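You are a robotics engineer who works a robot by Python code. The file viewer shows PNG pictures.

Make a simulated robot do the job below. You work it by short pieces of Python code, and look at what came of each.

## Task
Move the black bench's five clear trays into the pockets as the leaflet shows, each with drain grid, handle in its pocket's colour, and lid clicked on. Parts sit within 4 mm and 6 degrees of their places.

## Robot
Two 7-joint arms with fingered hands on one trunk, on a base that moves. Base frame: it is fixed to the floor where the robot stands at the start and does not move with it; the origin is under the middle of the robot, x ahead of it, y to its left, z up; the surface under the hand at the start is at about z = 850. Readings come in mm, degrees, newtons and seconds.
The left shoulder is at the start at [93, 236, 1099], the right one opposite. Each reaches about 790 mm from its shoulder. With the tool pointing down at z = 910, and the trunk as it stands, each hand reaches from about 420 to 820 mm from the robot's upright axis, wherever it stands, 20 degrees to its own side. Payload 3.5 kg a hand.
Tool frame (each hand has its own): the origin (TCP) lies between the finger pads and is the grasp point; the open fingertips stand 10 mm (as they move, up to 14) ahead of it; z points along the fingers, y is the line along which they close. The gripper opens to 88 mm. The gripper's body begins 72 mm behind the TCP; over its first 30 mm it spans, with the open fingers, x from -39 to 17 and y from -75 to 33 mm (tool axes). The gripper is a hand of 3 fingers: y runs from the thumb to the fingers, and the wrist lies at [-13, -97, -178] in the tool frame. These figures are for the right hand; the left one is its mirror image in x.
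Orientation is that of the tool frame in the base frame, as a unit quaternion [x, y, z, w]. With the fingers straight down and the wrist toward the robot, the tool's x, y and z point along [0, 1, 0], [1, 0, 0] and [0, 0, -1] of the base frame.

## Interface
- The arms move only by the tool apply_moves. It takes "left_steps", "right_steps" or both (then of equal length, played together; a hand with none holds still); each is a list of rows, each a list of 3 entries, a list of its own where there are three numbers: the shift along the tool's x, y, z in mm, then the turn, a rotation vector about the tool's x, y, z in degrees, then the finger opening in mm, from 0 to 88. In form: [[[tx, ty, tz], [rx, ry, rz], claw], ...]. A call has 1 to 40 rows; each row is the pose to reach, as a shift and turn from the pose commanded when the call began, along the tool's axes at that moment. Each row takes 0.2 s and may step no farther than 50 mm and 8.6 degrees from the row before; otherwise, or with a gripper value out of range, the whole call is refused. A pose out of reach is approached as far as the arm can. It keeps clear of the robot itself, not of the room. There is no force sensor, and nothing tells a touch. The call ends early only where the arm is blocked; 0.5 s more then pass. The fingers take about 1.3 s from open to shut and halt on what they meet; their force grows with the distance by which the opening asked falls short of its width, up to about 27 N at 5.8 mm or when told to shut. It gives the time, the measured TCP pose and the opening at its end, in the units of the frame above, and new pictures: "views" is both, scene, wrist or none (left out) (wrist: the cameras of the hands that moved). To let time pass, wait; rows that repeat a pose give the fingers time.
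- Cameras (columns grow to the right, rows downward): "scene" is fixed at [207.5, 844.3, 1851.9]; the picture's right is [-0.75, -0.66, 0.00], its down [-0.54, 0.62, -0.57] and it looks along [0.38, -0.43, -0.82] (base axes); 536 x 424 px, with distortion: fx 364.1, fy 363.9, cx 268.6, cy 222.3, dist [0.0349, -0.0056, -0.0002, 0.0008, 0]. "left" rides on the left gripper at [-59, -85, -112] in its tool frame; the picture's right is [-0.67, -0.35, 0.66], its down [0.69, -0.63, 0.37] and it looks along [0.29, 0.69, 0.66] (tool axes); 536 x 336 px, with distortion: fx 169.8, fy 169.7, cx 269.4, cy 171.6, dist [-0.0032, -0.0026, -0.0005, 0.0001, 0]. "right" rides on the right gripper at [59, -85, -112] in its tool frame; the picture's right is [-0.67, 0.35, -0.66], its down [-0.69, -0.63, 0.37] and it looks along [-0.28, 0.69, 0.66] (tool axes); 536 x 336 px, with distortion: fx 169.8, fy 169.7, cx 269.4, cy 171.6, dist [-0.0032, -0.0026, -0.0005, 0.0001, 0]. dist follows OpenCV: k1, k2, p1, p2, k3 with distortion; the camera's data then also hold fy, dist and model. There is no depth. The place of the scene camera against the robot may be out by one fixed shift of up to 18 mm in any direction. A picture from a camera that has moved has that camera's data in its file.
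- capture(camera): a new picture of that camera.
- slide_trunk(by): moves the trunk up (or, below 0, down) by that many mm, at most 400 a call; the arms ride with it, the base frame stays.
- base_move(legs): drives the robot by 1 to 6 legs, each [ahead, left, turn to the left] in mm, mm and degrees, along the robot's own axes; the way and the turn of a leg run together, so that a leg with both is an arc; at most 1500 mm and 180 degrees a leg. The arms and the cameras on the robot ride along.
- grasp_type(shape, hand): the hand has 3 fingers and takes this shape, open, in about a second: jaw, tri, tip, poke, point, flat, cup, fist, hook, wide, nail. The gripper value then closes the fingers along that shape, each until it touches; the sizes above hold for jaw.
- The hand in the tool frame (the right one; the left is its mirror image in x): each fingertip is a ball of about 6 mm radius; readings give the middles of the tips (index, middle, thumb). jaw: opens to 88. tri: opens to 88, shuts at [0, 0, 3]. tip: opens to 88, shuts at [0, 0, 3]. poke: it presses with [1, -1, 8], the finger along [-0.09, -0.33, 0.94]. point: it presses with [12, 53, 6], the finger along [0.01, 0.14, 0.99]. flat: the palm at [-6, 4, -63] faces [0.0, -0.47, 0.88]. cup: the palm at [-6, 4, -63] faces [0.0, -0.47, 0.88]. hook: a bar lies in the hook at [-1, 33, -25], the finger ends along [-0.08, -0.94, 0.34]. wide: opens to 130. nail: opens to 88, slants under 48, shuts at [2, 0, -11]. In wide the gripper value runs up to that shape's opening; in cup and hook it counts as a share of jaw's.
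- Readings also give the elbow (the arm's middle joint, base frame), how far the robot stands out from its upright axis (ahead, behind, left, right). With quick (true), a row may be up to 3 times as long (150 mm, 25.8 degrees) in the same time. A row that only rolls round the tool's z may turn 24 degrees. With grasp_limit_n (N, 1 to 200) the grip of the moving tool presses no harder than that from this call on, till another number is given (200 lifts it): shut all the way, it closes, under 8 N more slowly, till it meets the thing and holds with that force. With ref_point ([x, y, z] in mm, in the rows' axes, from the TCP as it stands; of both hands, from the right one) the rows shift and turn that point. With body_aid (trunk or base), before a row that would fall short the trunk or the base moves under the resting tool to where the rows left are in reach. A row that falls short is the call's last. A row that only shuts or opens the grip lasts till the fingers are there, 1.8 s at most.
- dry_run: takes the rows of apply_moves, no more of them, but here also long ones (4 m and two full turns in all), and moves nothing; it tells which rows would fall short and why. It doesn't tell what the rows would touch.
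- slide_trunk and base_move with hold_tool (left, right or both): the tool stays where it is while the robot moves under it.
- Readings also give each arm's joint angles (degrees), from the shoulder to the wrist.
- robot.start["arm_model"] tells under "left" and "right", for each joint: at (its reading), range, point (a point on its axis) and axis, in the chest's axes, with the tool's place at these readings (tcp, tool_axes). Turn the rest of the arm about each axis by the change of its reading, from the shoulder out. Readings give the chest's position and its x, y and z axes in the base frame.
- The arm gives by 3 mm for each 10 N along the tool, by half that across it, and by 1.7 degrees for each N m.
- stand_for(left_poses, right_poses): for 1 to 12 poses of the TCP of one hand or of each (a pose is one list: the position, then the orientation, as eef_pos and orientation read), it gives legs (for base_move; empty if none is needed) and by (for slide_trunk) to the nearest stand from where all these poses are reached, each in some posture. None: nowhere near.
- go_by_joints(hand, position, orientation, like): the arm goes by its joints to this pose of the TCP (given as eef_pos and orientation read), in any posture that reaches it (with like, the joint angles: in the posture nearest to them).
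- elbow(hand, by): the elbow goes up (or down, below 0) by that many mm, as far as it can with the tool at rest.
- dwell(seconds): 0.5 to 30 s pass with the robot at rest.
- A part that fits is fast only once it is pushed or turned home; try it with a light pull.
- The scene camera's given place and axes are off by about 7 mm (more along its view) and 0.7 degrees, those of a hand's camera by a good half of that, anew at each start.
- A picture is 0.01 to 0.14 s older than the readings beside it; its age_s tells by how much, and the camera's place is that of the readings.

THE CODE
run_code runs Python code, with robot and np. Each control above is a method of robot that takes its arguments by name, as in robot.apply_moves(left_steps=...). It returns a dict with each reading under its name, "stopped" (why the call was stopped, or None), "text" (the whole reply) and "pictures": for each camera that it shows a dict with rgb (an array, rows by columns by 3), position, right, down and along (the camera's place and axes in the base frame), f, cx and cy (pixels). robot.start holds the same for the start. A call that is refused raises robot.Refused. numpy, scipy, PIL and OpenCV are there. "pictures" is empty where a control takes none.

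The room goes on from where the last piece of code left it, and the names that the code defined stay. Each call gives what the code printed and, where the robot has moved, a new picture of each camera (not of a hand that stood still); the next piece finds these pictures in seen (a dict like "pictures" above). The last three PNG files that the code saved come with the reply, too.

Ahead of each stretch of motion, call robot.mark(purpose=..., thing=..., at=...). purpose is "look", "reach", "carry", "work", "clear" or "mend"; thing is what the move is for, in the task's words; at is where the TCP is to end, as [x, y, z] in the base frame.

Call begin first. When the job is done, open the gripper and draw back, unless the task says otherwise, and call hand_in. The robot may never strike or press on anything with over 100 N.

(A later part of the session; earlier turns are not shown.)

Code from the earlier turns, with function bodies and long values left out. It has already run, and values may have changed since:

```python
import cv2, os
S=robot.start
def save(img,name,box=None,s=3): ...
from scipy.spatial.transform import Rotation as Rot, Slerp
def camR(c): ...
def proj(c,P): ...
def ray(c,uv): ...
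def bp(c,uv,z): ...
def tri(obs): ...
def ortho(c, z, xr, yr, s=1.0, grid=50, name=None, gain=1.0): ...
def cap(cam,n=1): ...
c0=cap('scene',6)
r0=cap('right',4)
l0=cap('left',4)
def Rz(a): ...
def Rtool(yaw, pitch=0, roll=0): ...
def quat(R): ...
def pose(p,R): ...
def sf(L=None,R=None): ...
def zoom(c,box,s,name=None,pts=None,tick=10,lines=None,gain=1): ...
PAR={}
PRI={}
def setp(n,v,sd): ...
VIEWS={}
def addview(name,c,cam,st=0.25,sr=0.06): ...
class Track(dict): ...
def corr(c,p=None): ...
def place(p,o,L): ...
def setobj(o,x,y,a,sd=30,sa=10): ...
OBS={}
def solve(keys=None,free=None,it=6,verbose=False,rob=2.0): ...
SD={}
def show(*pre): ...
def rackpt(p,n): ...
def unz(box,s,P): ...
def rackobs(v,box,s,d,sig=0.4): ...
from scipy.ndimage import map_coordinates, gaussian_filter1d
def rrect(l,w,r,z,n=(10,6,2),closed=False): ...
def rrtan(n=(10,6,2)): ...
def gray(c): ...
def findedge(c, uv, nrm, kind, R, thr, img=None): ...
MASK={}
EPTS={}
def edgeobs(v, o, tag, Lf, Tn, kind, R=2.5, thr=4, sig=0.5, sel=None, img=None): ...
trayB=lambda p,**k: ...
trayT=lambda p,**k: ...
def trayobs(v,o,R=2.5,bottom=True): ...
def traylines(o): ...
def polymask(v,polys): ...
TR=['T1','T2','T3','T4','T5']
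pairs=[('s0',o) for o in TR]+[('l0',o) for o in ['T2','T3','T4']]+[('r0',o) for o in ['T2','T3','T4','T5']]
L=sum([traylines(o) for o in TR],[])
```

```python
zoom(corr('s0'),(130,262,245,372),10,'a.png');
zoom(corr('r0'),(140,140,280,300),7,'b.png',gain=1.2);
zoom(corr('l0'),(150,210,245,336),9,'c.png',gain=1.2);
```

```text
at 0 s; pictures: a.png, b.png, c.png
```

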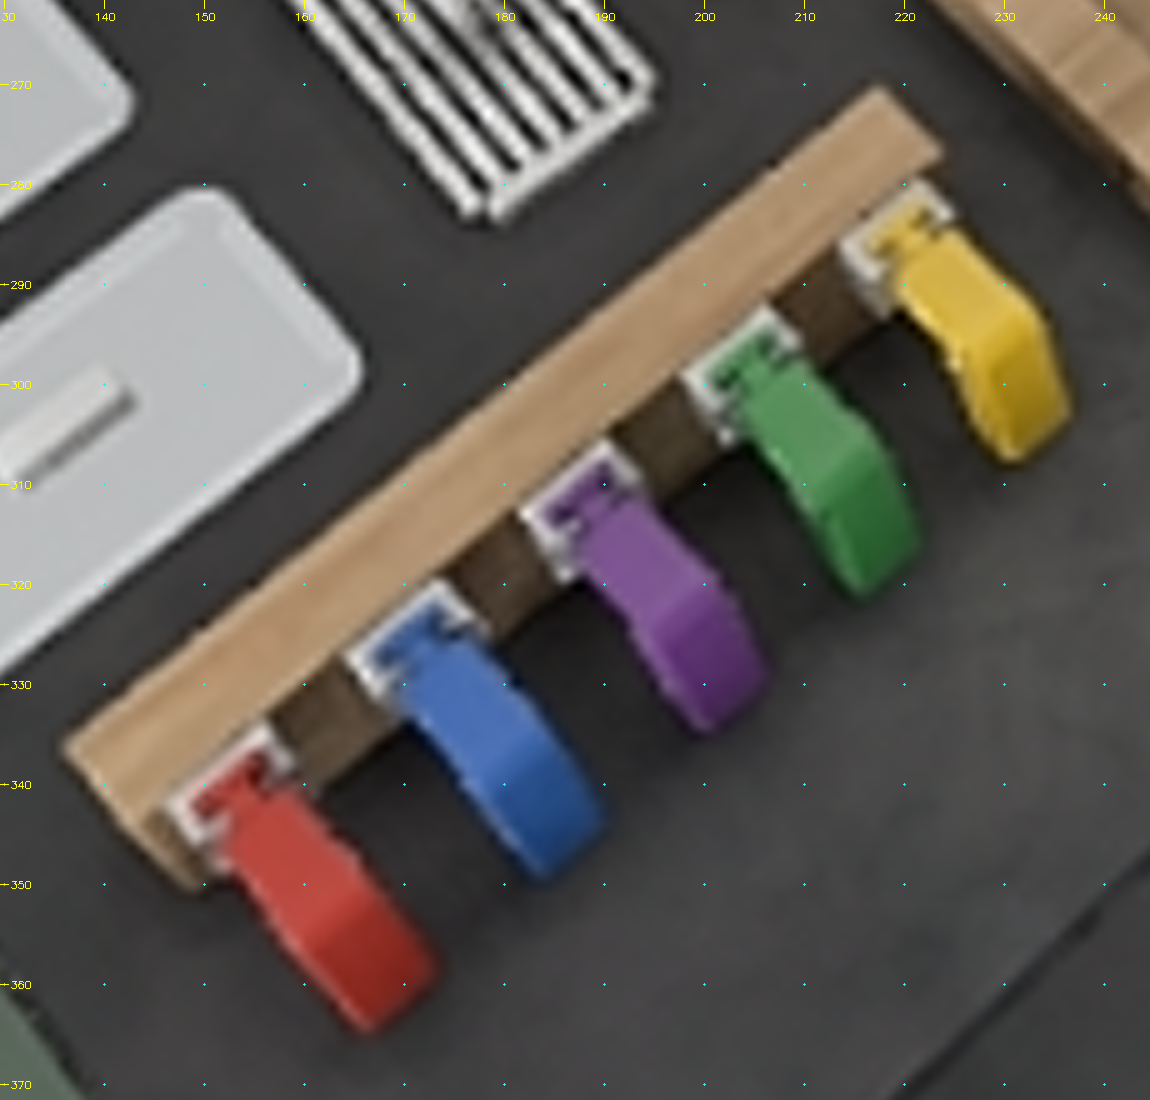

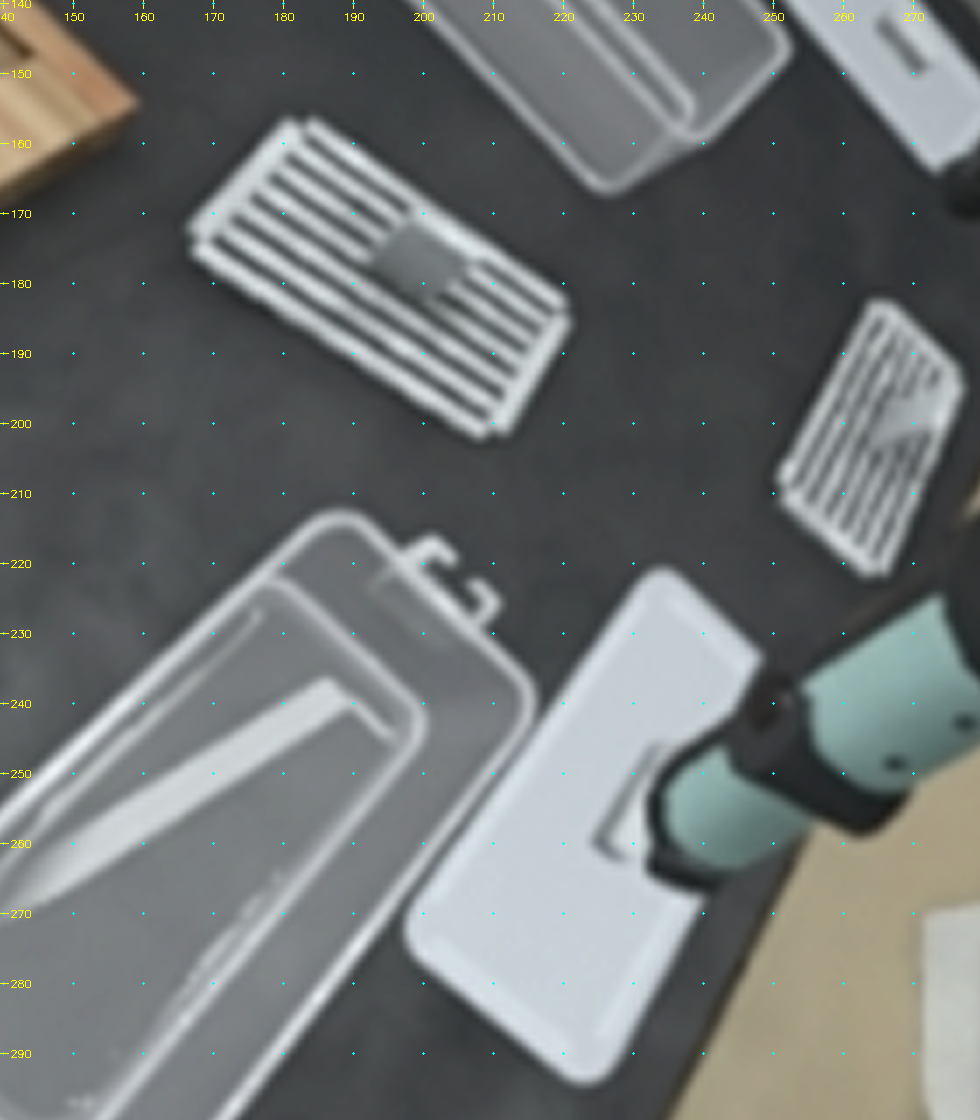

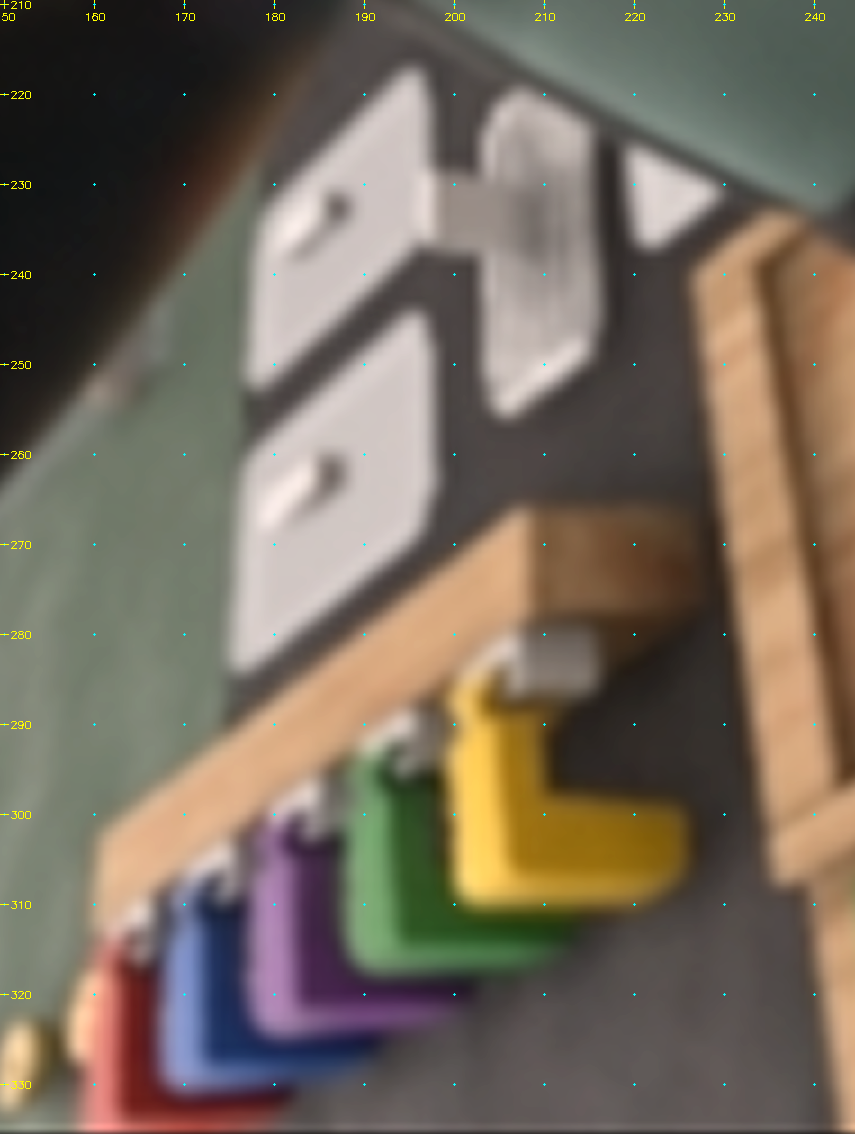

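```python
for n,v,s in [('l',150,8),('w',90,8),('r',13,3),('h',8,5)]: setp('D.'+n,v,s)
for n,v,s in [('l',130,8),('w',70,8),('h',5,4)]: setp('G.'+n,v,s)
def lidO(p,**k): return rrect(p['D.l'],p['D.w'],p['D.r'],p['D.h'],**k)
def gridO(p,**k): return rrect(p['G.l'],p['G.w'],8,p['G.h'],**k)
cs=corr('s0')
def sc_xy(x,y,z=858):
    return bp(cs,proj(c0,[x,y,850]),z)[:2]
for o,(x,y,a) in dict(L1=(880,783,86),L2=(760,790,86),L3=(770,493,86),L4=(985,-268,86),L5=(572,-343,-4),G1=(783,630,-5),G2=(793,297,86),G3=(1062,5,86),G4=(668,-158,96),G5=(772,-370,0)).items():
    setobj(o,*sc_xy(x,y),a)
LI=['L1','L2','L3','L4','L5'];GR=['G1','G2','G3','G4','G5']
def closed(P): return np.vstack([P,P[:1]])
def ll(): return [place(PAR,o,lidO(PAR,closed=True)) for o in LI]+[place(PAR,o,gridO(PAR,closed=True)) for o in GR]
zoom(corr('s0'),(50,70,440,350),3.6,'a.png',lines=ll(),tick=0);
zoom(corr('l0'),(160,0,536,300),3.6,'b.png',lines=ll(),tick=0);
zoom(corr('r0'),(30,0,300,336),3.5,'c.png',lines=ll(),tick=0);
cl=corr('l0');cr=corr('r0')
bs=((130,262),10);bl=((150,210),9)
for n,a,b in [('holder top BR',(879,86),(527,508)),('holder top FR',(944,152),(532,625)),('holder BL',(62,747),(100,838)),('yellow knee R',(1025,295),(510,875)),('yellow bottom R front',(1075,410),(690,865))]:
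    print(n,tri([(cs,unz(*bs,a)),(cl,unz(*bl,b))]))
print('leaflet',[bp(cs,unz((90,80),6,q),852) for q in [(402,965),(977,553),(213,762)]])
print(tri([(cs,unz((90,80),6,(772,80))),(cl,unz((130,0),3.5,(281,198)))]))
```

```text
holder top BR (array([644.43122307, 583.50848112, 912.99508789]), [array([0. , 0.1]), array([-0. , -0.1])])
holder top FR (array([613.87507175, 586.24945319, 913.63837244]), [array([0.3, 0.4]), array([-0.2, -0.6])])
holder BL (array([664.54282762, 853.35156828, 914.53066501]), [array([0.1, 0.1]), array([-0. , -0.1])])
yellow knee R (array([561.96733071, 603.01864277, 916.74591235]), [array([1. , 1.1]), array([-0.7, -1.8])])
yellow bottom R front (array([552.56220096, 603.19274055, 858.54900776]), [array([-0.1, -0.1]), array([0.1, 0.1])])
leaflet [array([897.13107372, 621.83845256, 852.        ]), array([868.10761442, 199.3312413 , 852.        ]), array([1086.10523912,  606.50651537,  852.        ])]
(array([1013.39845855,  191.25078001, 1113.96319101]), [array([-0.1,  0.3]), array([-0.1, -0.4])])
at 0 s; pictures: a.png, b.png, c.png
```

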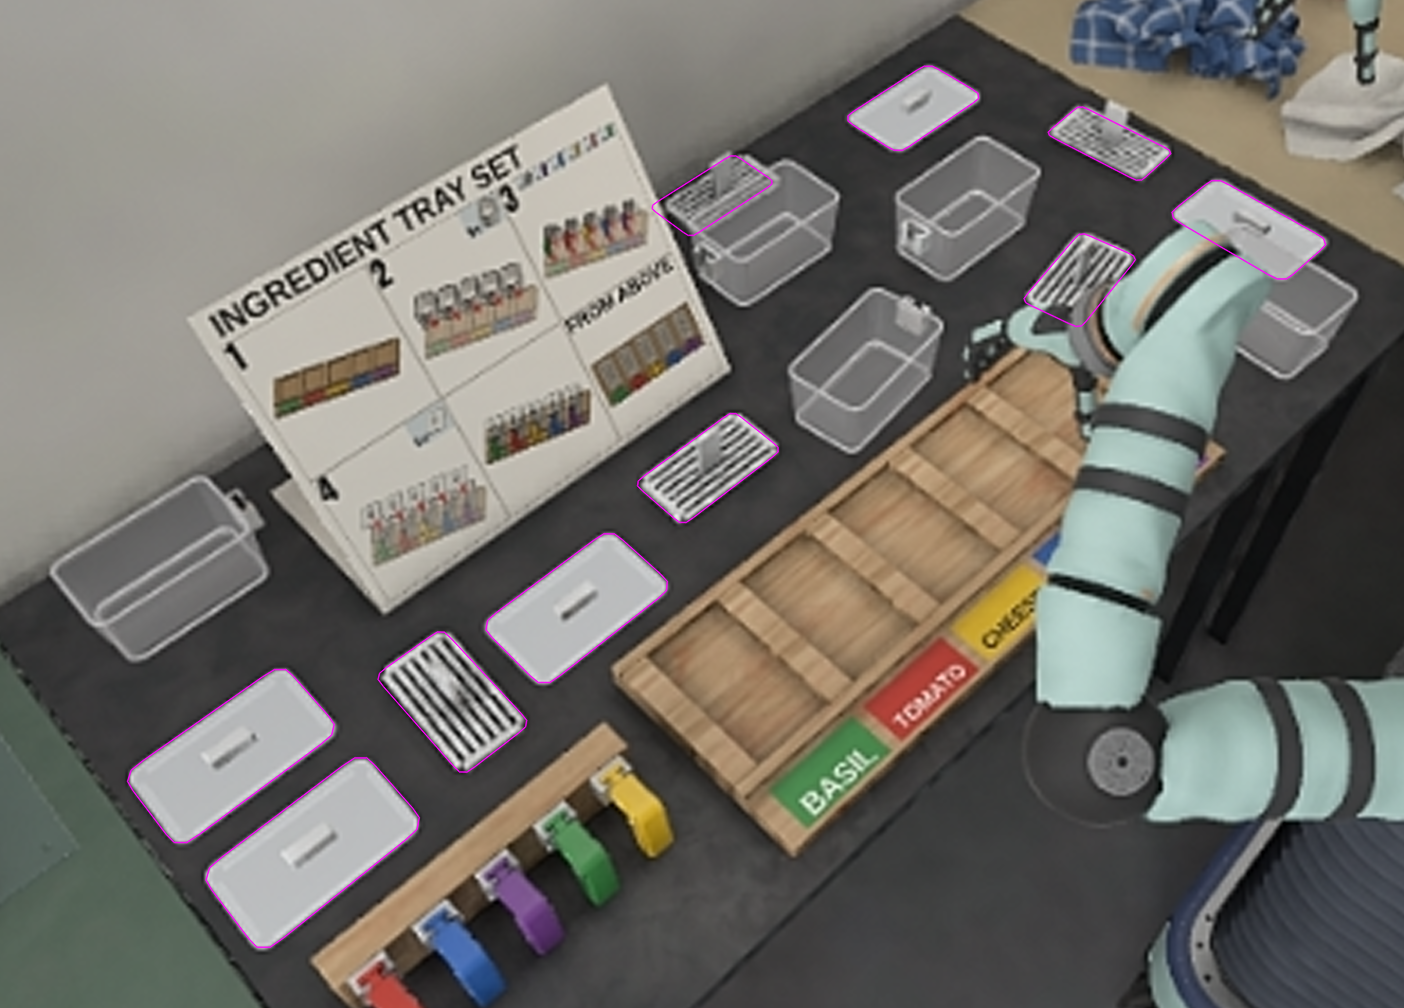

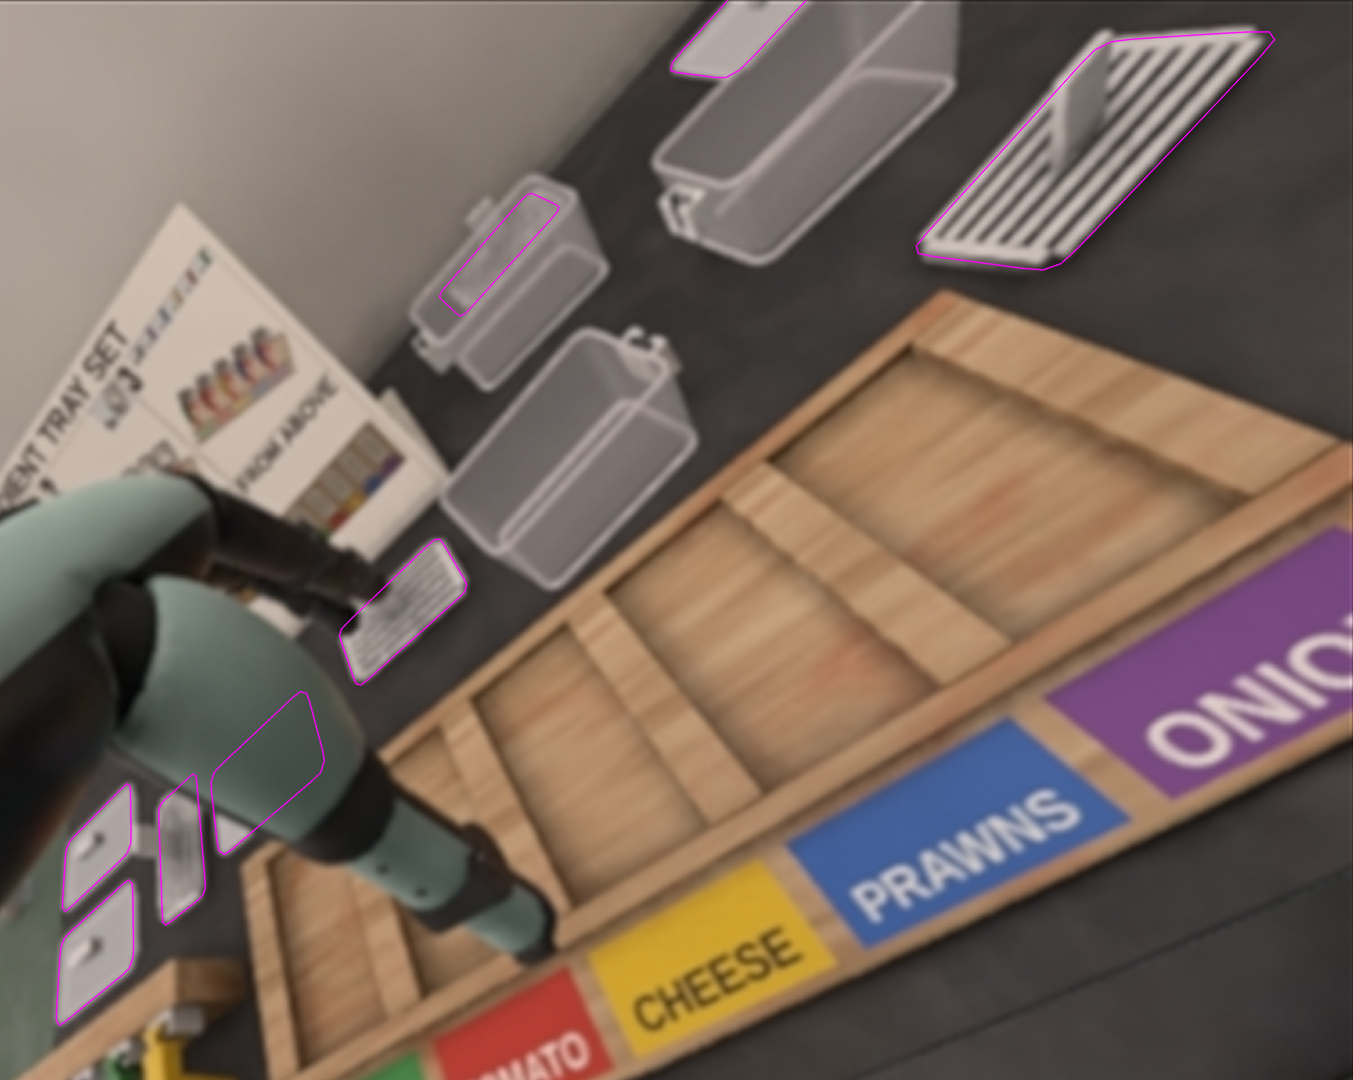

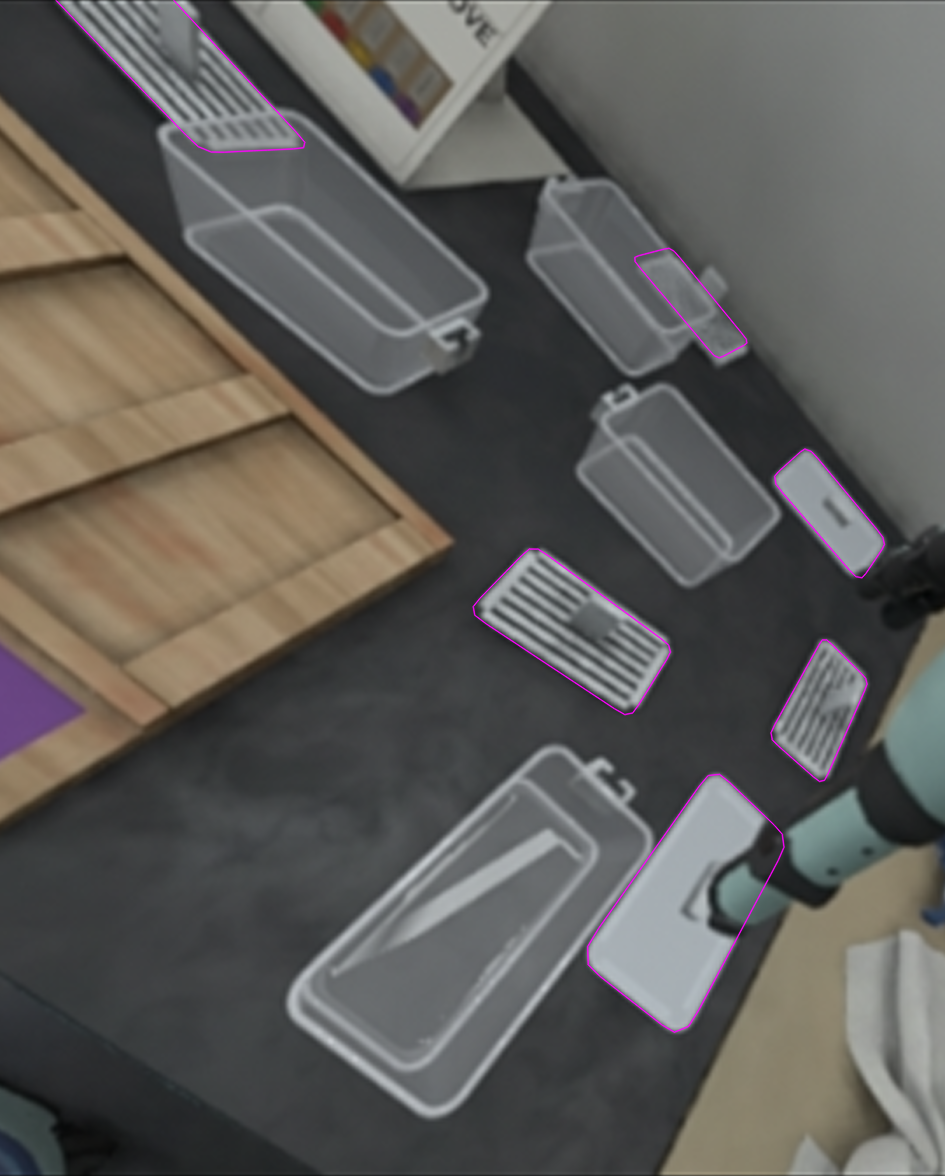

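```python
polymask('l0',[[(0,140),(150,145),(210,130),(266,155),(266,170),(250,176),(262,205),(290,228),(315,252),(310,268),(280,260),(190,212),(150,260),(100,336),(0,336)]])
polymask('r0',[[(230,248),(262,225),(280,200),(272,165),(320,138),(536,140),(536,336),(330,300),(300,240),(240,270),(230,265)]])
def lidobs(v,o,R=2,**k): return edgeobs(v,o,'out',lidO,rrtan(),'down',R,thr=8,sig=0.6,**k)
def gridobs(v,o,R=2,**k): return edgeobs(v,o,'out',lambda p:gridO(p,n=(10,6,0)),rrtan((10,6,0)),'down',R,thr=8,sig=0.8,**k)
PAR['G3.y']-=14
for R in (2.5,2,1.5):
    for v,o in [('s0',o) for o in LI]+[('r0','L4'),('r0','L5')]: lidobs(v,o,R)
    for v,o in [('s0',o) for o in GR]+[('r0','G4'),('r0','G5'),('r0','G3'),('l0','G4'),('r0','G2')]: gridobs(v,o,R)
    solve(it=3,free=lambda n:n[0] in 'LGD')
show('D.','G.',*[o+'.' for o in LI+GR])
cs=corr('s0')
print('table',[bp(cs,q,851).round() for q in [(47,241),(316,74),(450,151),(170,417)]])
print('G4 fin top',tri([(cr,unz((140,140),7,(420,213))),(cl,unz((130,0),3.5,(1137,85)))]),tri([(cr,unz((140,140),7,(476,255))),(cl,unz((130,0),3.5,(1182,32)))]))
for z in (0,150,250,350): print(z,[bp(cs,q,z).round() for q in [(368,345),(440,410),(455,228)]])
zoom(corr('s0'),(340,140,536,424),4,'a.png',gain=1.3);
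```

```text
D. l=149.29(0.46) w=89.83(0.44) r=13.51(1.05) h=7.39(0.84)
G. l=129.10(0.52) w=69.91(0.41) h=7.46(0.48)
L1. x=880.02(0.71) y=790.68(0.42) a=85.56(0.61)
L2. x=761.44(0.61) y=798.94(0.40) a=85.24(0.56)
L3. x=771.43(0.65) y=504.47(0.58) a=85.71(0.66)
L4. x=981.76(0.96) y=-245.92(0.75) a=85.55(0.76)
L5. x=575.73(0.40) y=-322.69(0.60) a=-4.12(0.50)
G1. x=783.74(0.87) y=638.13(0.55) a=-6.80(0.90)
G2. x=792.78(0.58) y=309.04(0.65) a=85.38(0.84)
G3. x=1050.10(0.96) y=15.10(0.70) a=84.96(1.21)
G4. x=671.78(0.41) y=-139.24(0.44) a=97.09(0.46)
G5. x=772.84(0.79) y=-345.90(0.70) a=0.83(1.02)
table [array([1158.,  853.,  851.]), array([1059., -436.,  851.]), array([ 373., -376.,  851.]), array([473., 918., 851.])]
G4 fin top (array([ 672.02253697, -128.35499839,  902.0055862 ]), [array([-0.2,  0.2]), array([-0.4, -0.1])]) (array([ 672.03546157, -151.18929762,  906.33248396]), [array([-0.1,  0.1]), array([-0.2, -0. ])])
0 [array([199., 121.,   0.]), array([-197.,  151.,    0.]), array([ 190., -822.,    0.])]
150 [array([200., 180., 150.]), array([-164.,  207.,  150.]), array([ 191., -687.,  150.])]
250 [array([201., 219., 250.]), array([-141.,  245.,  250.]), array([ 193., -597.,  250.])]
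350 [array([201., 258., 350.]), array([-119.,  282.,  350.]), array([ 194., -507.,  350.])]
at 0 s; pictures: a.png
```

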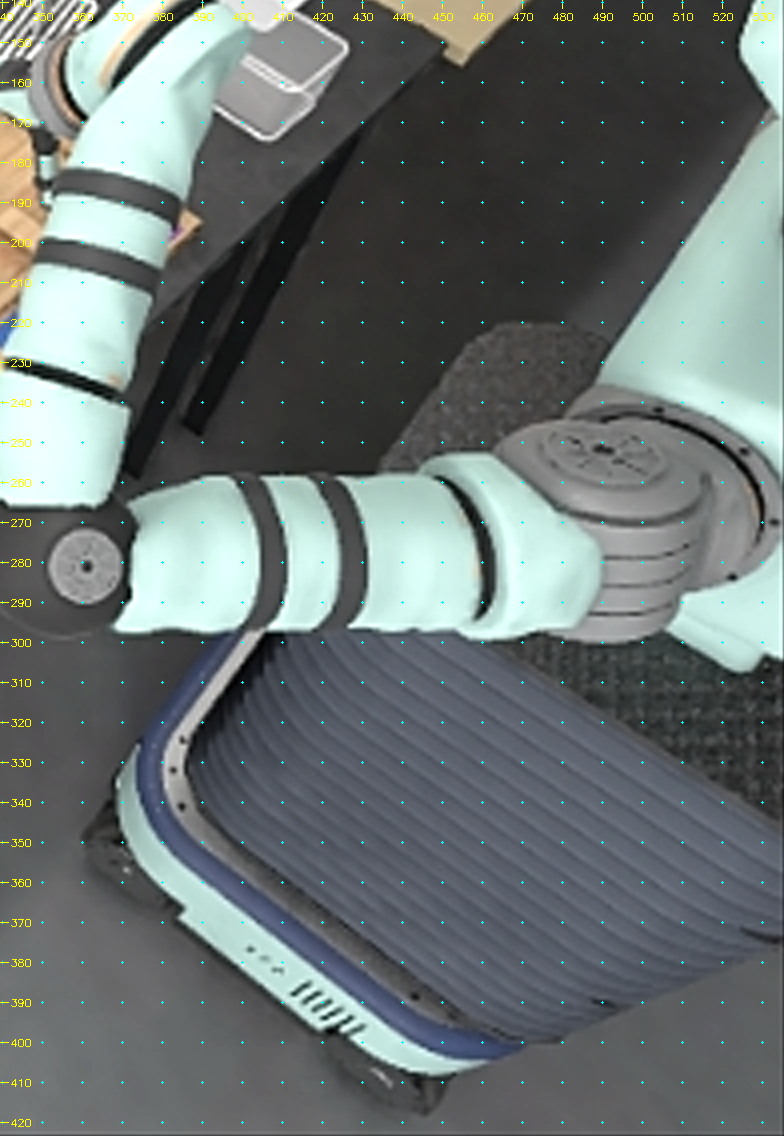

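```python
AM=S['arm_model']
def fk(h,q,full=False):
    m=AM[h];R=np.eye(3);t=np.zeros(3);pts=[];axs=[]
    for i in range(7):
        a=np.array(m['axis'][i]);a=a/np.linalg.norm(a);p=np.array(m['point'][i])
        pts.append(R@p+t);axs.append(R@a)
        Ri=cv2.Rodrigues(a*np.radians(q[i]-m['at'][i]))[0]
        t=R@(p-Ri@p)+t;R=R@Ri
    P=R@np.array(m['tcp'])+t;RT=R@np.array(m['tool_axes']).T
    return (P,RT,np.array(pts),np.array(axs)) if full else (P,RT)
def chest_of(r): return np.array(r['chest position']),np.array(r['chest axes']).T
CP0,CR0=chest_of(S)
def chest_at(x,y,a=0,cp=None,cr=None):
    cp=CP0 if cp is None else cp;cr=CR0 if cr is None else cr
    return np.array([x,y,0])+Rz(a)@cp,Rz(a)@cr
def ik(h,ch,P,R,q0,it=60,mid=0.0):
    cp,cr=ch;Pt=cr.T@(np.array(P,float)-cp);Rt=cr.T@R;q=np.array(q0,float);rg=np.array(AM[h]['range'])
    for k in range(it):
        p,r,pts,axs=fk(h,q,True)
        e=np.r_[Pt-p,200*Rot.from_matrix(Rt@r.T).as_rotvec()]
        if np.linalg.norm(e)<0.3 and (mid==0 or k>25): break
        J=np.vstack([np.cross(axs,p-pts).T,200*axs.T])
        n=np.linalg.norm(e);e2=e*min(1,80/max(n,1e-9))
        Ji=J.T@np.linalg.inv(J@J.T+100*np.eye(6));d=Ji@e2
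        if mid:
            u=(q-rg.mean(1))/(rg[:,1]-rg[:,0])*2
            d+=(np.eye(7)-np.linalg.pinv(J)@J)@(-mid*u**3)*(k<25)
        q=np.clip(q+np.degrees(d),rg[:,0]+1,rg[:,1]-1)
    p,r,pts,axs=fk(h,q,True)
    return q,np.linalg.norm(e),cp+pts@cr.T
def margin(h,q):
    rg=np.array(AM[h]['range']);return np.minimum(q-rg[:,0],rg[:,1]-q).min()
def pocket(i):
    return place(PAR,'rack',[0,(3-i)*PAR['K.pitch'],PAR['K.t']])
def xy(o): return np.array([PAR[o+'.x'],PAR[o+'.y']])
for i in range(1,6): print(i,pocket(i).round(1))
def test(h,st,items):
    ch=chest_at(*st);q=np.array(AM[h]['at'])
    for n,P,a in items:
        q1,e,pts=ik(h,ch,P,Rtool(a),q,mid=0.3)
        print('  ',h,st,n,'err %.1f'%e,'marg %.0f'%margin(h,q1),q1.round(),'elb',pts[3].round(),'d %.0f'%np.linalg.norm(pts[5]-pts[1]))
        if e<1:q=q1
PK=lambda i,z:[*pocket(i)[:2],z]
test('right',(0,0,0),[('T5a',[*xy('T5'),905],-50),('T5',[*xy('T5'),905],-96),('mid',[520,-100,1000],-40),('mid',[520,-100,1000],20),('P5',PK(5,920),86)])
test('left',(0,0,0),[('T2',[*xy('T2'),905],3),('P2',PK(2,920),-94),('P1',PK(1,920),-94)])
for st in [(200,100,0),(260,100,0)]:
    test('right',st,[('T4',[*xy('T4'),905],-4),('T3',[*xy('T3'),905],-4),('G3',[*xy('G3'),895],-4),('P4',PK(4,920),86),('P3',PK(3,920),86),('P5',PK(5,920),86)])
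    test('left',st,[('T2',[*xy('T2'),905],3),('P2',PK(2,920),-94)])
for st in [(250,500,0),(300,500,0),(280,450,-15)]:
    test('left',st,[('T1',[*xy('T1'),905],-4),('P1',PK(1,920),-94)])
```

```text
1 [605.9 470.5 868.3]
2 [597.6 360.7 868.3]
3 [589.3 250.9 868.3]
4 [581.  141.1 868.3]
5 [572.7  31.4 868.3]
   right (0, 0, 0) T5a err 0.0 marg 25 [ 123.   58. -115.  119. -136.   97.  -73.] elb [ 337. -364. 1235.] d 346
   right (0, 0, 0) T5 err 0.0 marg 28 [ 124.   46. -119.  100. -113.  110.  -53.] elb [ 360. -308. 1235.] d 422
   right (0, 0, 0) mid err 0.0 marg 35 [ 135.   46. -110.  107. -121.   98.  -87.] elb [ 333. -291. 1288.] d 396
   right (0, 0, 0) mid err 0.0 marg 27 [ 119.   67.  -94.  117. -122.   67. -134.] elb [ 314. -401. 1230.] d 356
   right (0, 0, 0) P5 err 246.9 marg 1 [  96.   31.  -70.   62.  -90.   73. -171.] elb [ 396. -265. 1096.] d 532
   left (0, 0, 0) T2 err 0.0 marg 47 [ 84.  27. -41.  49.  63. -84.  60.] elb [ 389.  270. 1040.] d 558
   left (0, 0, 0) P2 err 0.0 marg 20 [  74.   53.  -27.   42.  144. -132.  -41.] elb [ 337.  410. 1053.] d 568
   left (0, 0, 0) P1 err 68.3 marg 1 [  74.   39.   58.   39.   82. -163.  -38.] elb [ 348.  382. 1023.] d 572
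   right (200, 100, 0) T4 err 0.0 marg 31 [ 107.   66. -101.  101. -133.   62. -122.] elb [ 526. -315. 1179.] d 419
   right (200, 100, 0) T3 err 0.0 marg 19 [ 107.   14. -101.   25. -105.   61. -153.] elb [ 591.  -68. 1111.] d 586
   right (200, 100, 0) G3 err 549.7 marg 1 [ 100.  -22.  -90.    3.  -82.   84. -171.] elb [ 497.   81. 1034.] d 588
   right (200, 100, 0) P4 err 22.2 marg 1 [ 121.   47. -104.  121.  -91.   29. -171.] elb [ 562. -212. 1228.] d 341
   right (200, 100, 0) P3 err 16.9 marg 1 [ 120.   28.  -97.  102.  -91.   35. -171.] elb [ 582. -113. 1204.] d 414
   right (200, 100, 0) P5 err 95.0 marg 1 [ 107.   70.  -94.  132.  -90.   41. -171.] elb [ 511. -329. 1186.] d 293
   left (200, 100, 0) T2 err 0.0 marg 38 [  93.   42.  -73.  106.   84. -104.  121.] elb [ 584.  426. 1094.] d 398
   left (200, 100, 0) P2 err 0.0 marg 18 [ 48.  91. -35. 119. 146. -79. -37.] elb [ 384.  625. 1107.] d 350
   right (260, 100, 0) T4 err 0.0 marg 22 [ 104.   74.  -97.  116. -142.   70. -117.] elb [ 560. -344. 1175.] d 359
   right (260, 100, 0) T3 err 0.0 marg 39 [ 114.   30. -108.   64. -114.   60. -124.] elb [ 651. -136. 1171.] d 529
   right (260, 100, 0) G3 err 192.9 marg 4 [ 101.    5. -103.    8.  -87.   61. -168.] elb [ 637.  -30. 1066.] d 590
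   right (260, 100, 0) P4 err 0.0 marg 12 [ 127.   46. -106.  132. -113.   27. -148.] elb [ 615. -198. 1250.] d 292
   right (260, 100, 0) P3 err 0.0 marg 23 [ 129.   26. -101.  113. -103.   28. -149.] elb [ 624.  -93. 1243.] d 373
   right (260, 100, 0) P5 err 13.8 marg 1 [ 129.   69. -118.  143. -101.   23. -171.] elb [ 556. -307. 1254.] d 242
   left (260, 100, 0) T2 err 0.0 marg 25 [ 100.   45.  -82.  119.   88. -105.  136.] elb [ 642.  428. 1132.] d 346
   left (260, 100, 0) P2 err 0.0 marg 12 [ 62. 107. -57. 132. 150. -63. -50.] elb [ 398.  625. 1176.] d 292
   left (250, 500, 0) T1 err 17.5 marg 1 [103.  17. -41.   3.  78. -52.   0.] elb [ 644.  687. 1122.] d 588
   left (250, 500, 0) P1 err 0.0 marg 20 [ 80.  42. -57. 124. 105. -78.  22.] elb [ 619.  847. 1038.] d 329
   left (300, 500, 0) T1 err 0.0 marg 43 [ 80.  33. -30.  45.  66. -79.  36.] elb [ 681.  808. 1035.] d 564
   left (300, 500, 0) P1 err 0.0 marg 11 [ 82.  43. -61. 133. 100. -76.  34.] elb [ 671.  845. 1046.] d 287
   left (280, 450, -15) T1 err 0.0 marg 59 [ 61.  58. -19.  61.  75. -82.  37.] elb [ 683.  804. 1020.] d 536
   left (280, 450, -15) P1 err 37.6 marg 1 [ 58.  70. -39. 143. 105. -76.  31.] elb [ 658.  848. 1043.] d 242
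at 0 s; pictures: none, as the robot has not moved
```

```python
ST=dict(S)
def cur(h): return np.array(ST[h+'_eef_pos'],float),Rot.from_quat(ST[h+'_orientation']).as_matrix()
GRIP={'left':88.,'right':88.}
def rel(P0,R0,P,R,g): return [[float(x) for x in np.round(R0.T@(np.array(P)-P0),2)],[float(x) for x in np.round(np.degrees(Rot.from_matrix(R0.T@R).as_rotvec()),3)],float(round(g,1))]
def mkpath(P0,R0,g0,wps,vmax=45,wmax=7.8,blend=0.7,n=None,ease=1.5):
    # wps: (P,R,grip); smooth path through/near the waypoints, as absolute poses per row
    Ps=[np.array(P0,float)]+[np.array(w[0],float) for w in wps];Rs=[R0]+[w[1] for w in wps];gs=[g0]+[w[2] for w in wps]
    s=[0]
    for i in range(1,len(Ps)):
        s.append(s[-1]+max(np.linalg.norm(Ps[i]-Ps[i-1])/vmax,np.degrees(Rot.from_matrix(Rs[i-1].T@Rs[i]).magnitude())/wmax,0.05))
    s=np.array(s);u=np.linspace(0,s[-1],600);du=u[1]
    P=np.stack([np.interp(u,s,np.array(Ps)[:,k]) for k in range(3)],1);g=np.interp(u,s,gs)
    Q=Slerp(s,Rot.from_matrix(np.array(Rs)))(u).as_quat()
    for i in range(1,len(Q)):
        if Q[i]@Q[i-1]<0:Q[i]*=-1
    if blend>0 and len(wps)>1:
        w=int(min(blend/du,290));k=np.hanning(2*w+3)[1:-1];k/=k.sum()
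        def sm(A):
            B=np.vstack([2*A[0]-A[w:0:-1],A,2*A[-1]-A[-2:-w-2:-1]])
            return np.stack([np.convolve(B[:,j],k,'valid') for j in range(A.shape[1])],1)
        P=sm(P);Q=sm(Q)
    N=max(1,int(np.ceil(s[-1]+ease*min(1,s[-1]))))
    if n is not None: N=max(N,n)
    t=(np.arange(N)+.5);v=np.minimum(1,np.minimum(t,N-t)/max(ease,1e-3)) if ease>0 else np.ones(N)
    c=np.cumsum(v)/v.sum()*s[-1]
    f=lambda A:np.stack([np.interp(c,u,A[:,j]) for j in range(A.shape[1])],1)
    return list(zip(f(P),Rot.from_quat(f(Q)).as_matrix(),np.interp(c,u,g)))
def dry(h,wps):
    P0,R0=cur(h);r=robot.dry_run(**{h+'_steps':[rel(P0,R0,w[0],w[1],min(w[2],88)) for w in wps]});return r['text']
def W(p,z,a,g=88,**k): return (np.array([p[0],p[1],z],float),Rtool(a,**k),g)
T5=xy('T5');P5=pocket(5)
print(dry('right',[W(T5,1000,-96),W(T5,905,-96),W(T5,1020,-96),W((T5+P5[:2])/2,1020,-5),W(P5,1020,86),W(P5,920,86)]))
print(dry('right',[W(T5,1000,84),W(T5,905,84),W(T5,1020,84),W((T5+P5[:2])/2,1020,-5),W(P5,1020,-94),W(P5,920,-94)]))
T2=xy('T2');P2=pocket(2)
print(dry('left',[W(T2,1000,3),W(T2,905,3),W(T2,1000,3),W(P2,1000,-94),W(P2,920,-94)]))
zoom(corr('s0'),(385,5,500,110),9,'a.png');
```

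```text
right hand would fall short: row 5, 6 (row 5: joint 7 at its end (1 is at the shoulder); short by 52.0 mm and 38.0 degrees; another posture of the arm reaches the last pose; with body_aid the robot looks for a place from which the rows are in reach)
right fingertips at the last pose, as now bent (base frame): [[570.0, 81.0, 920.0], [584.0, 81.0, 919.0], [568.0, -18.0, 921.0]]
right hand would fall short: row 1, 2, 3, 4, 5, 6 (row 1: joint 7 at its end (1 is at the shoulder); short by 107.0 mm and 55.0 degrees; no clear posture reaches the last pose from here; it does with the base 100.0 mm ahead and 0.0 to the left; it does with the tool turned by [10.0, -11.0, 0.0] degrees about the base axes; with body_aid the robot looks for a place from which the rows are in reach)
right fingertips at the last pose, as now bent (base frame): [[573.0, -17.0, 920.0], [559.0, -17.0, 919.0], [575.0, 82.0, 921.0]]
every row is in reach
left fingertips at the last pose, as now bent (base frame): [[588.0, 313.0, 920.0], [602.0, 311.0, 919.0], [600.0, 411.0, 921.0]]
at 0 s; pictures: scene, a.png
```

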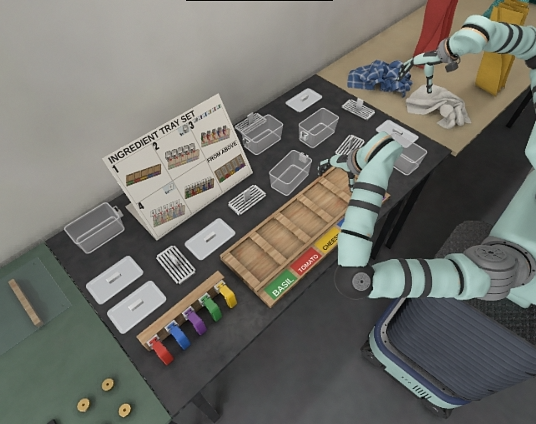

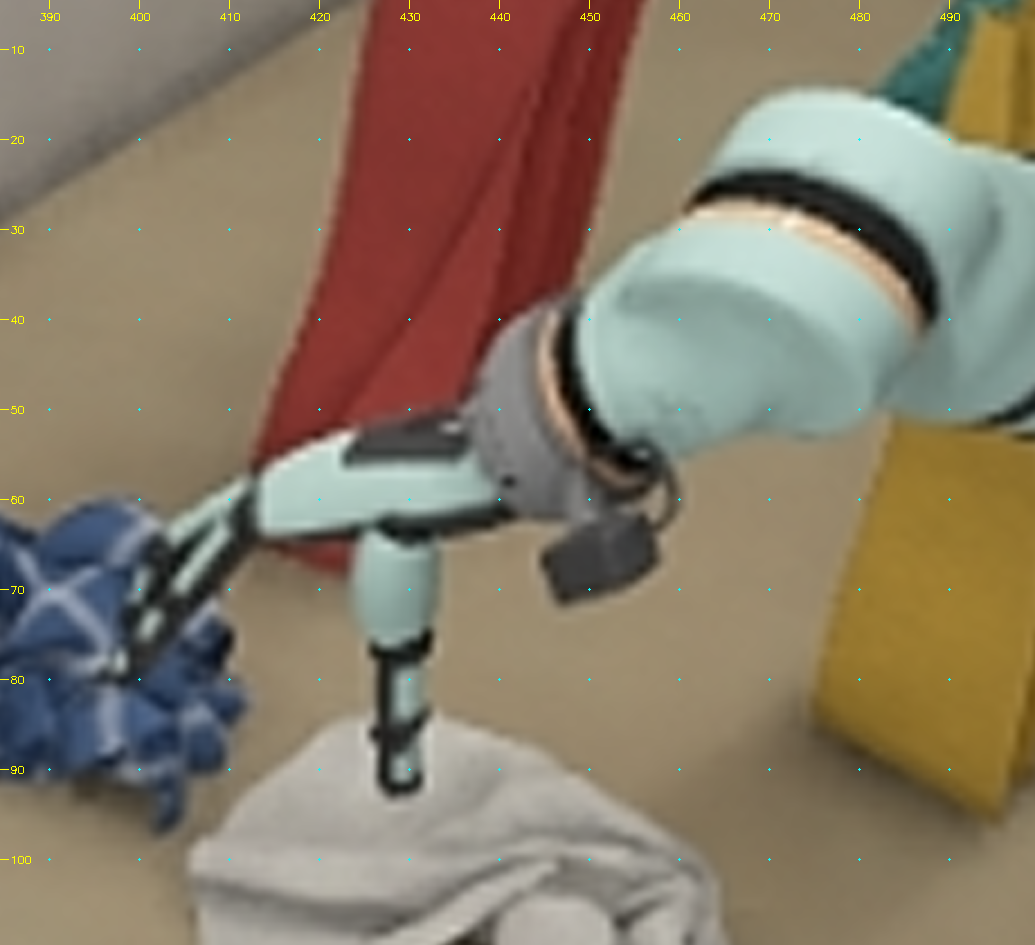

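```python
from scipy.optimize import least_squares
def manifold(h,ch,P,R,q0,step=6,maxn=70):
    # walks along the self-motion from one solution; limits ignored
    cp,cr=ch;Pt=cr.T@(np.array(P,float)-cp);Rt=cr.T@R
    def corr_(q,its=30):
        for k in range(its):
            p,r,pts,axs=fk(h,q,True);e=np.r_[Pt-p,200*Rot.from_matrix(Rt@r.T).as_rotvec()];n=np.linalg.norm(e)
            J=np.vstack([np.cross(axs,p-pts).T,200*axs.T])
            if n<0.5: return q,J,pts,True
            q=q+np.degrees(J.T@np.linalg.solve(J@J.T+30*np.eye(6),e*min(1,100/n)))
        return q,J,pts,False
    q,J,pts,ok=corr_(np.array(q0,float),80)
    if not ok: return []
    out=[(q,cp+pts@cr.T)]
    for sg in (1,-1):
        qq,JJ=q,J;prev=None;L=[]
        for k in range(maxn):
            v=np.linalg.svd(JJ)[2][-1]
            if prev is None: v=v*np.sign(v[2])*sg
            elif v@prev<0:v=-v
            prev=v;qq,JJ,pp,ok=corr_(qq+step*v,6)
            if not ok: break
            L.append((qq,cp+pp@cr.T))
        out=(out+L) if sg==1 else (L[::-1]+out)
    return [((q+180)%360-180,p) for q,p in out]
SEEDS=[[90,50,-50,90,118,-110,90],[90,50,-50,90,-120,100,-140],[90,50,-50,90,130,-110,-30],[90,50,-50,90,-110,100,-30]]
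def best(h,ch,P,R,zmin=990):
    res={}
    for s in SEEDS:
        for q,pts in manifold(h,ch,P,R,s,step=10,maxn=22):
            if pts[3][2]<zmin or q[3]<0: continue
            m=margin(h,q);b='A' if q[5]<0 else 'B'
            if m>res.get(b,(-99,))[0]:res[b]=(m,q,pts[3])
    return res
def rep(h,st,n,P,a,**k):
    r=best(h,chest_at(*st),P,Rtool(a,**k));print(h,st,n,a,' | '.join('%s m%.0f %s e%s'%(b,v[0],v[1].round().astype(int).tolist(),v[2].round().astype(int).tolist()) for b,v in sorted(r.items())))
for st in [(0,0,0),(100,0,0),(100,-150,0),(100,100,0)]:
    for a in (-96,84): rep('right',st,'T5',[*T5,905],a)
    for a in (-94,86): rep('right',st,'P5',PK(5,920),a)
```

```text
right (0, 0, 0) T5 -96 A m23 [111, 51, -100, 100, 141, -130, -148] e[367, -342, 1183] | B m39 [116, 50, -108, 100, -125, 122, -58] e[365, -330, 1204]
right (0, 0, 0) T5 84 A m36 [54, 61, -27, 102, 128, -96, -12] e[275, -459, 1003] | B m43 [53, 58, -24, 101, -114, 100, 108] e[275, -453, 990]
right (0, 0, 0) P5 -94 
right (0, 0, 0) P5 86 A m50 [83, 27, -45, 71, 113, -90, -7] e[387, -269, 1029] | B m51 [109, 37, -96, 71, -60, 54, 120] e[390, -274, 1160]
right (100, 0, 0) T5 -96 A m21 [132, 50, -123, 123, 138, -102, -150] e[438, -316, 1270] | B m21 [133, 49, -125, 123, -104, 100, -33] e[436, -311, 1275]
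right (100, 0, 0) T5 84 A m19 [39, 70, -18, 125, 126, -88, -6] e[309, -502, 1008] | B m19 [38, 68, -16, 125, -108, 92, 122] e[310, -498, 996]
right (100, 0, 0) P5 -94 A m3 [121, 11, -100, 68, 161, -136, -140] e[470, -129, 1181] | B m33 [125, 10, -105, 68, -111, 129, -59] e[463, -121, 1195]
right (100, 0, 0) P5 86 A m44 [74, 32, -44, 100, 107, -92, 14] e[468, -310, 994] | B m34 [124, 43, -113, 101, -48, 29, 136] e[464, -291, 1235]
right (100, -150, 0) T5 -96 A m10 [127, 26, -107, 103, 154, -113, -138] e[469, -348, 1234] | B m41 [125, 27, -105, 103, -104, 116, -33] e[473, -353, 1226]
right (100, -150, 0) T5 84 A m19 [65, 53, -45, 125, 107, -83, 18] e[419, -565, 1006] | B m19 [63, 51, -42, 125, -123, 86, 149] e[417, -561, 992]
right (100, -150, 0) P5 -94 
right (100, -150, 0) P5 86 A m43 [109, 20, -85, 77, 120, -51, 2] e[493, -337, 1140] | B m33 [128, 17, -112, 76, -38, 32, 139] e[465, -301, 1219]
right (100, 100, 0) T5 -96 A m15 [130, 70, -129, 129, 126, -107, -157] e[391, -310, 1255] | B m15 [132, 69, -130, 129, -120, 105, -44] e[391, -307, 1259]
right (100, 100, 0) T5 84 A m25 [21, 72, 3, 116, 139, -101, -18] e[252, -420, 1000] | B m28 [21, 75, 1, 116, -100, 97, 100] e[250, -425, 1015]
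right (100, 100, 0) P5 -94 A m12 [124, 29, -107, 90, 152, -122, -147] e[476, -115, 1220] | B m41 [123, 29, -106, 90, -113, 123, -52] e[477, -116, 1218]
right (100, 100, 0) P5 86 A m36 [65, 47, -37, 108, 116, -94, 6] e[432, -291, 995] | B m36 [65, 47, -37, 108, -120, 94, 130] e[432, -291, 994]
at 0 s; pictures: none, as the robot has not moved
```

```python
for mid in [(480,-130),(500,-100),(440,-100),(450,-200)]:
  for z in (990,1020):
    wps=[W(T5,1000,-96),W(T5,905,-96),W(T5,z,-96),W((np.array(mid)+T5)/2,z,-140),W(mid,z,-185),W((np.array(mid)+P5[:2])/2,z,-230),W(P5,z,-274),W(P5,920,-274)]
    print(mid,z,dry('right',wps).split('\n')[0])
for a in (-140,-185,-230):
    for st in [(0,0,0),(100,0,0)]:
        rep('right',st,'mid',[480,-130,970],a)
```

```text
(480, -130) 990 right hand would fall short: row 5, 6, 7, 8 (row 5: joint 7 at its end (1 is at the shoulder); short by 15.0 mm and 127.0 degrees; another posture of the arm reaches the last pose; with body_aid the robot looks for a place from which the rows are in reach)
(480, -130) 1020 right hand would fall short: row 5, 6, 7, 8 (row 5: joint 7 at its end (1 is at the shoulder); short by 15.0 mm and 129.0 degrees; another posture of the arm reaches the last pose; with body_aid the robot looks for a place from which the rows are in reach)
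(500, -100) 990 right hand would fall short: row 5, 6, 7, 8 (row 5: joint 7 at its end (1 is at the shoulder); short by 22.0 mm and 126.0 degrees; another posture of the arm reaches the last pose; with body_aid the robot looks for a place from which the rows are in reach)
(500, -100) 1020 right hand would fall short: row 5, 6, 7, 8 (row 5: joint 7 at its end (1 is at the shoulder); short by 21.0 mm and 128.0 degrees; another posture of the arm reaches the last pose; with body_aid the robot looks for a place from which the rows are in reach)
(440, -100) 990 right hand would fall short: row 5, 6, 7, 8 (row 5: joint 7 at its end (1 is at the shoulder); short by 21.0 mm and 121.0 degrees; another posture of the arm reaches the last pose; with body_aid the robot looks for a place from which the rows are in reach)
(440, -100) 1020 right hand would fall short: row 5, 6, 7, 8 (row 5: joint 7 at its end (1 is at the shoulder); short by 25.0 mm and 124.0 degrees; another posture of the arm reaches the last pose; with body_aid the robot looks for a place from which the rows are in reach)
(450, -200) 990 right hand would fall short: row 5, 6, 7, 8 (row 5: joint 7 at its end (1 is at the shoulder); short by 10.0 mm and 133.0 degrees; another posture of the arm reaches the last pose; with body_aid the robot looks for a place from which the rows are in reach)
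(450, -200) 1020 right hand would fall short: row 5, 6, 7, 8 (row 5: joint 7 at its end (1 is at the shoulder); short by 9.0 mm and 135.0 degrees; another posture of the arm reaches the last pose; with body_aid the robot looks for a place from which the rows are in reach)
right (0, 0, 0) mid -140 A m-1 [144, 22, -148, 80, -164, -109, -154] e[328, -172, 1296] | B m33 [126, 38, -113, 80, -94, 131, -35] e[367, -263, 1240]
right (100, 0, 0) mid -140 A m1 [100, 47, -71, 107, -163, -163, -58] e[478, -337, 1138] | B m37 [127, 48, -106, 107, -85, 120, -9] e[450, -306, 1255]
right (0, 0, 0) mid -185 A m8 [135, 36, -138, 76, -156, -110, -113] e[350, -249, 1272] | B m41 [118, 46, -106, 77, -76, 121, 8] e[368, -311, 1213]
right (100, 0, 0) mid -185 A m2 [148, 42, -143, 105, -162, -89, -120] e[404, -265, 1329] | B m38 [95, 56, -68, 106, -92, 126, 36] e[456, -385, 1130]
right (0, 0, 0) mid -230 A m7 [137, 49, -139, 88, -157, -81, -94] e[328, -312, 1286] | B m56 [90, 57, -62, 88, -87, 108, 68] e[350, -397, 1112]
right (100, 0, 0) mid -230 A m8 [73, 61, -42, 115, 156, -108, -24] e[418, -436, 1063] | B m30 [63, 48, -25, 114, -114, 130, 82] e[424, -403, 994]
at 0 s; pictures: scene
```

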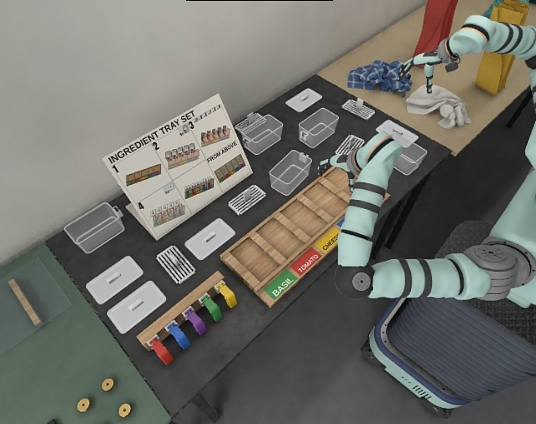

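```python
def rows(P0,R0,poses):
    out=[];prev=np.zeros(3)
    for P,R,g in poses:
        r=rel(P0,R0,P,R,g);v=np.array(r[1]);n=np.linalg.norm(v)
        if n>1e-6:
            alt=v*(1-360/n)
            if np.linalg.norm(alt-prev)<np.linalg.norm(v-prev): v=alt
        r[1]=[float(round(x,3)) for x in v];prev=v;out.append(r)
    return out
def dry(h,wps):
    P0,R0=cur(h);r=robot.dry_run(**{h+'_steps':rows(P0,R0,[(w[0],w[1],min(w[2],88)) for w in wps])});return r['text'].split('\n')[0]
for mid in [(480,-130),(500,-100),(520,-85),(450,-200)]:
  for z in (975,1020):
    wps=[W(T5,1000,-96),W(T5,905,-96),W(T5,z,-96),W((np.array(mid)+T5)/2,z,-140),W(mid,z,-185),W((np.array(mid)+P5[:2])/2,z,-230),W(P5,z,-274),W(P5,920,-274)]
    print(mid,z,dry('right',wps))
```

```text
(480, -130) 975 every row is in reach
(480, -130) 1020 every row is in reach
(500, -100) 975 every row is in reach
(500, -100) 1020 every row is in reach
(520, -85) 975 every row is in reach
(520, -85) 1020 every row is in reach
(450, -200) 975 every row is in reach
(450, -200) 1020 every row is in reach
at 0 s; pictures: scene
```

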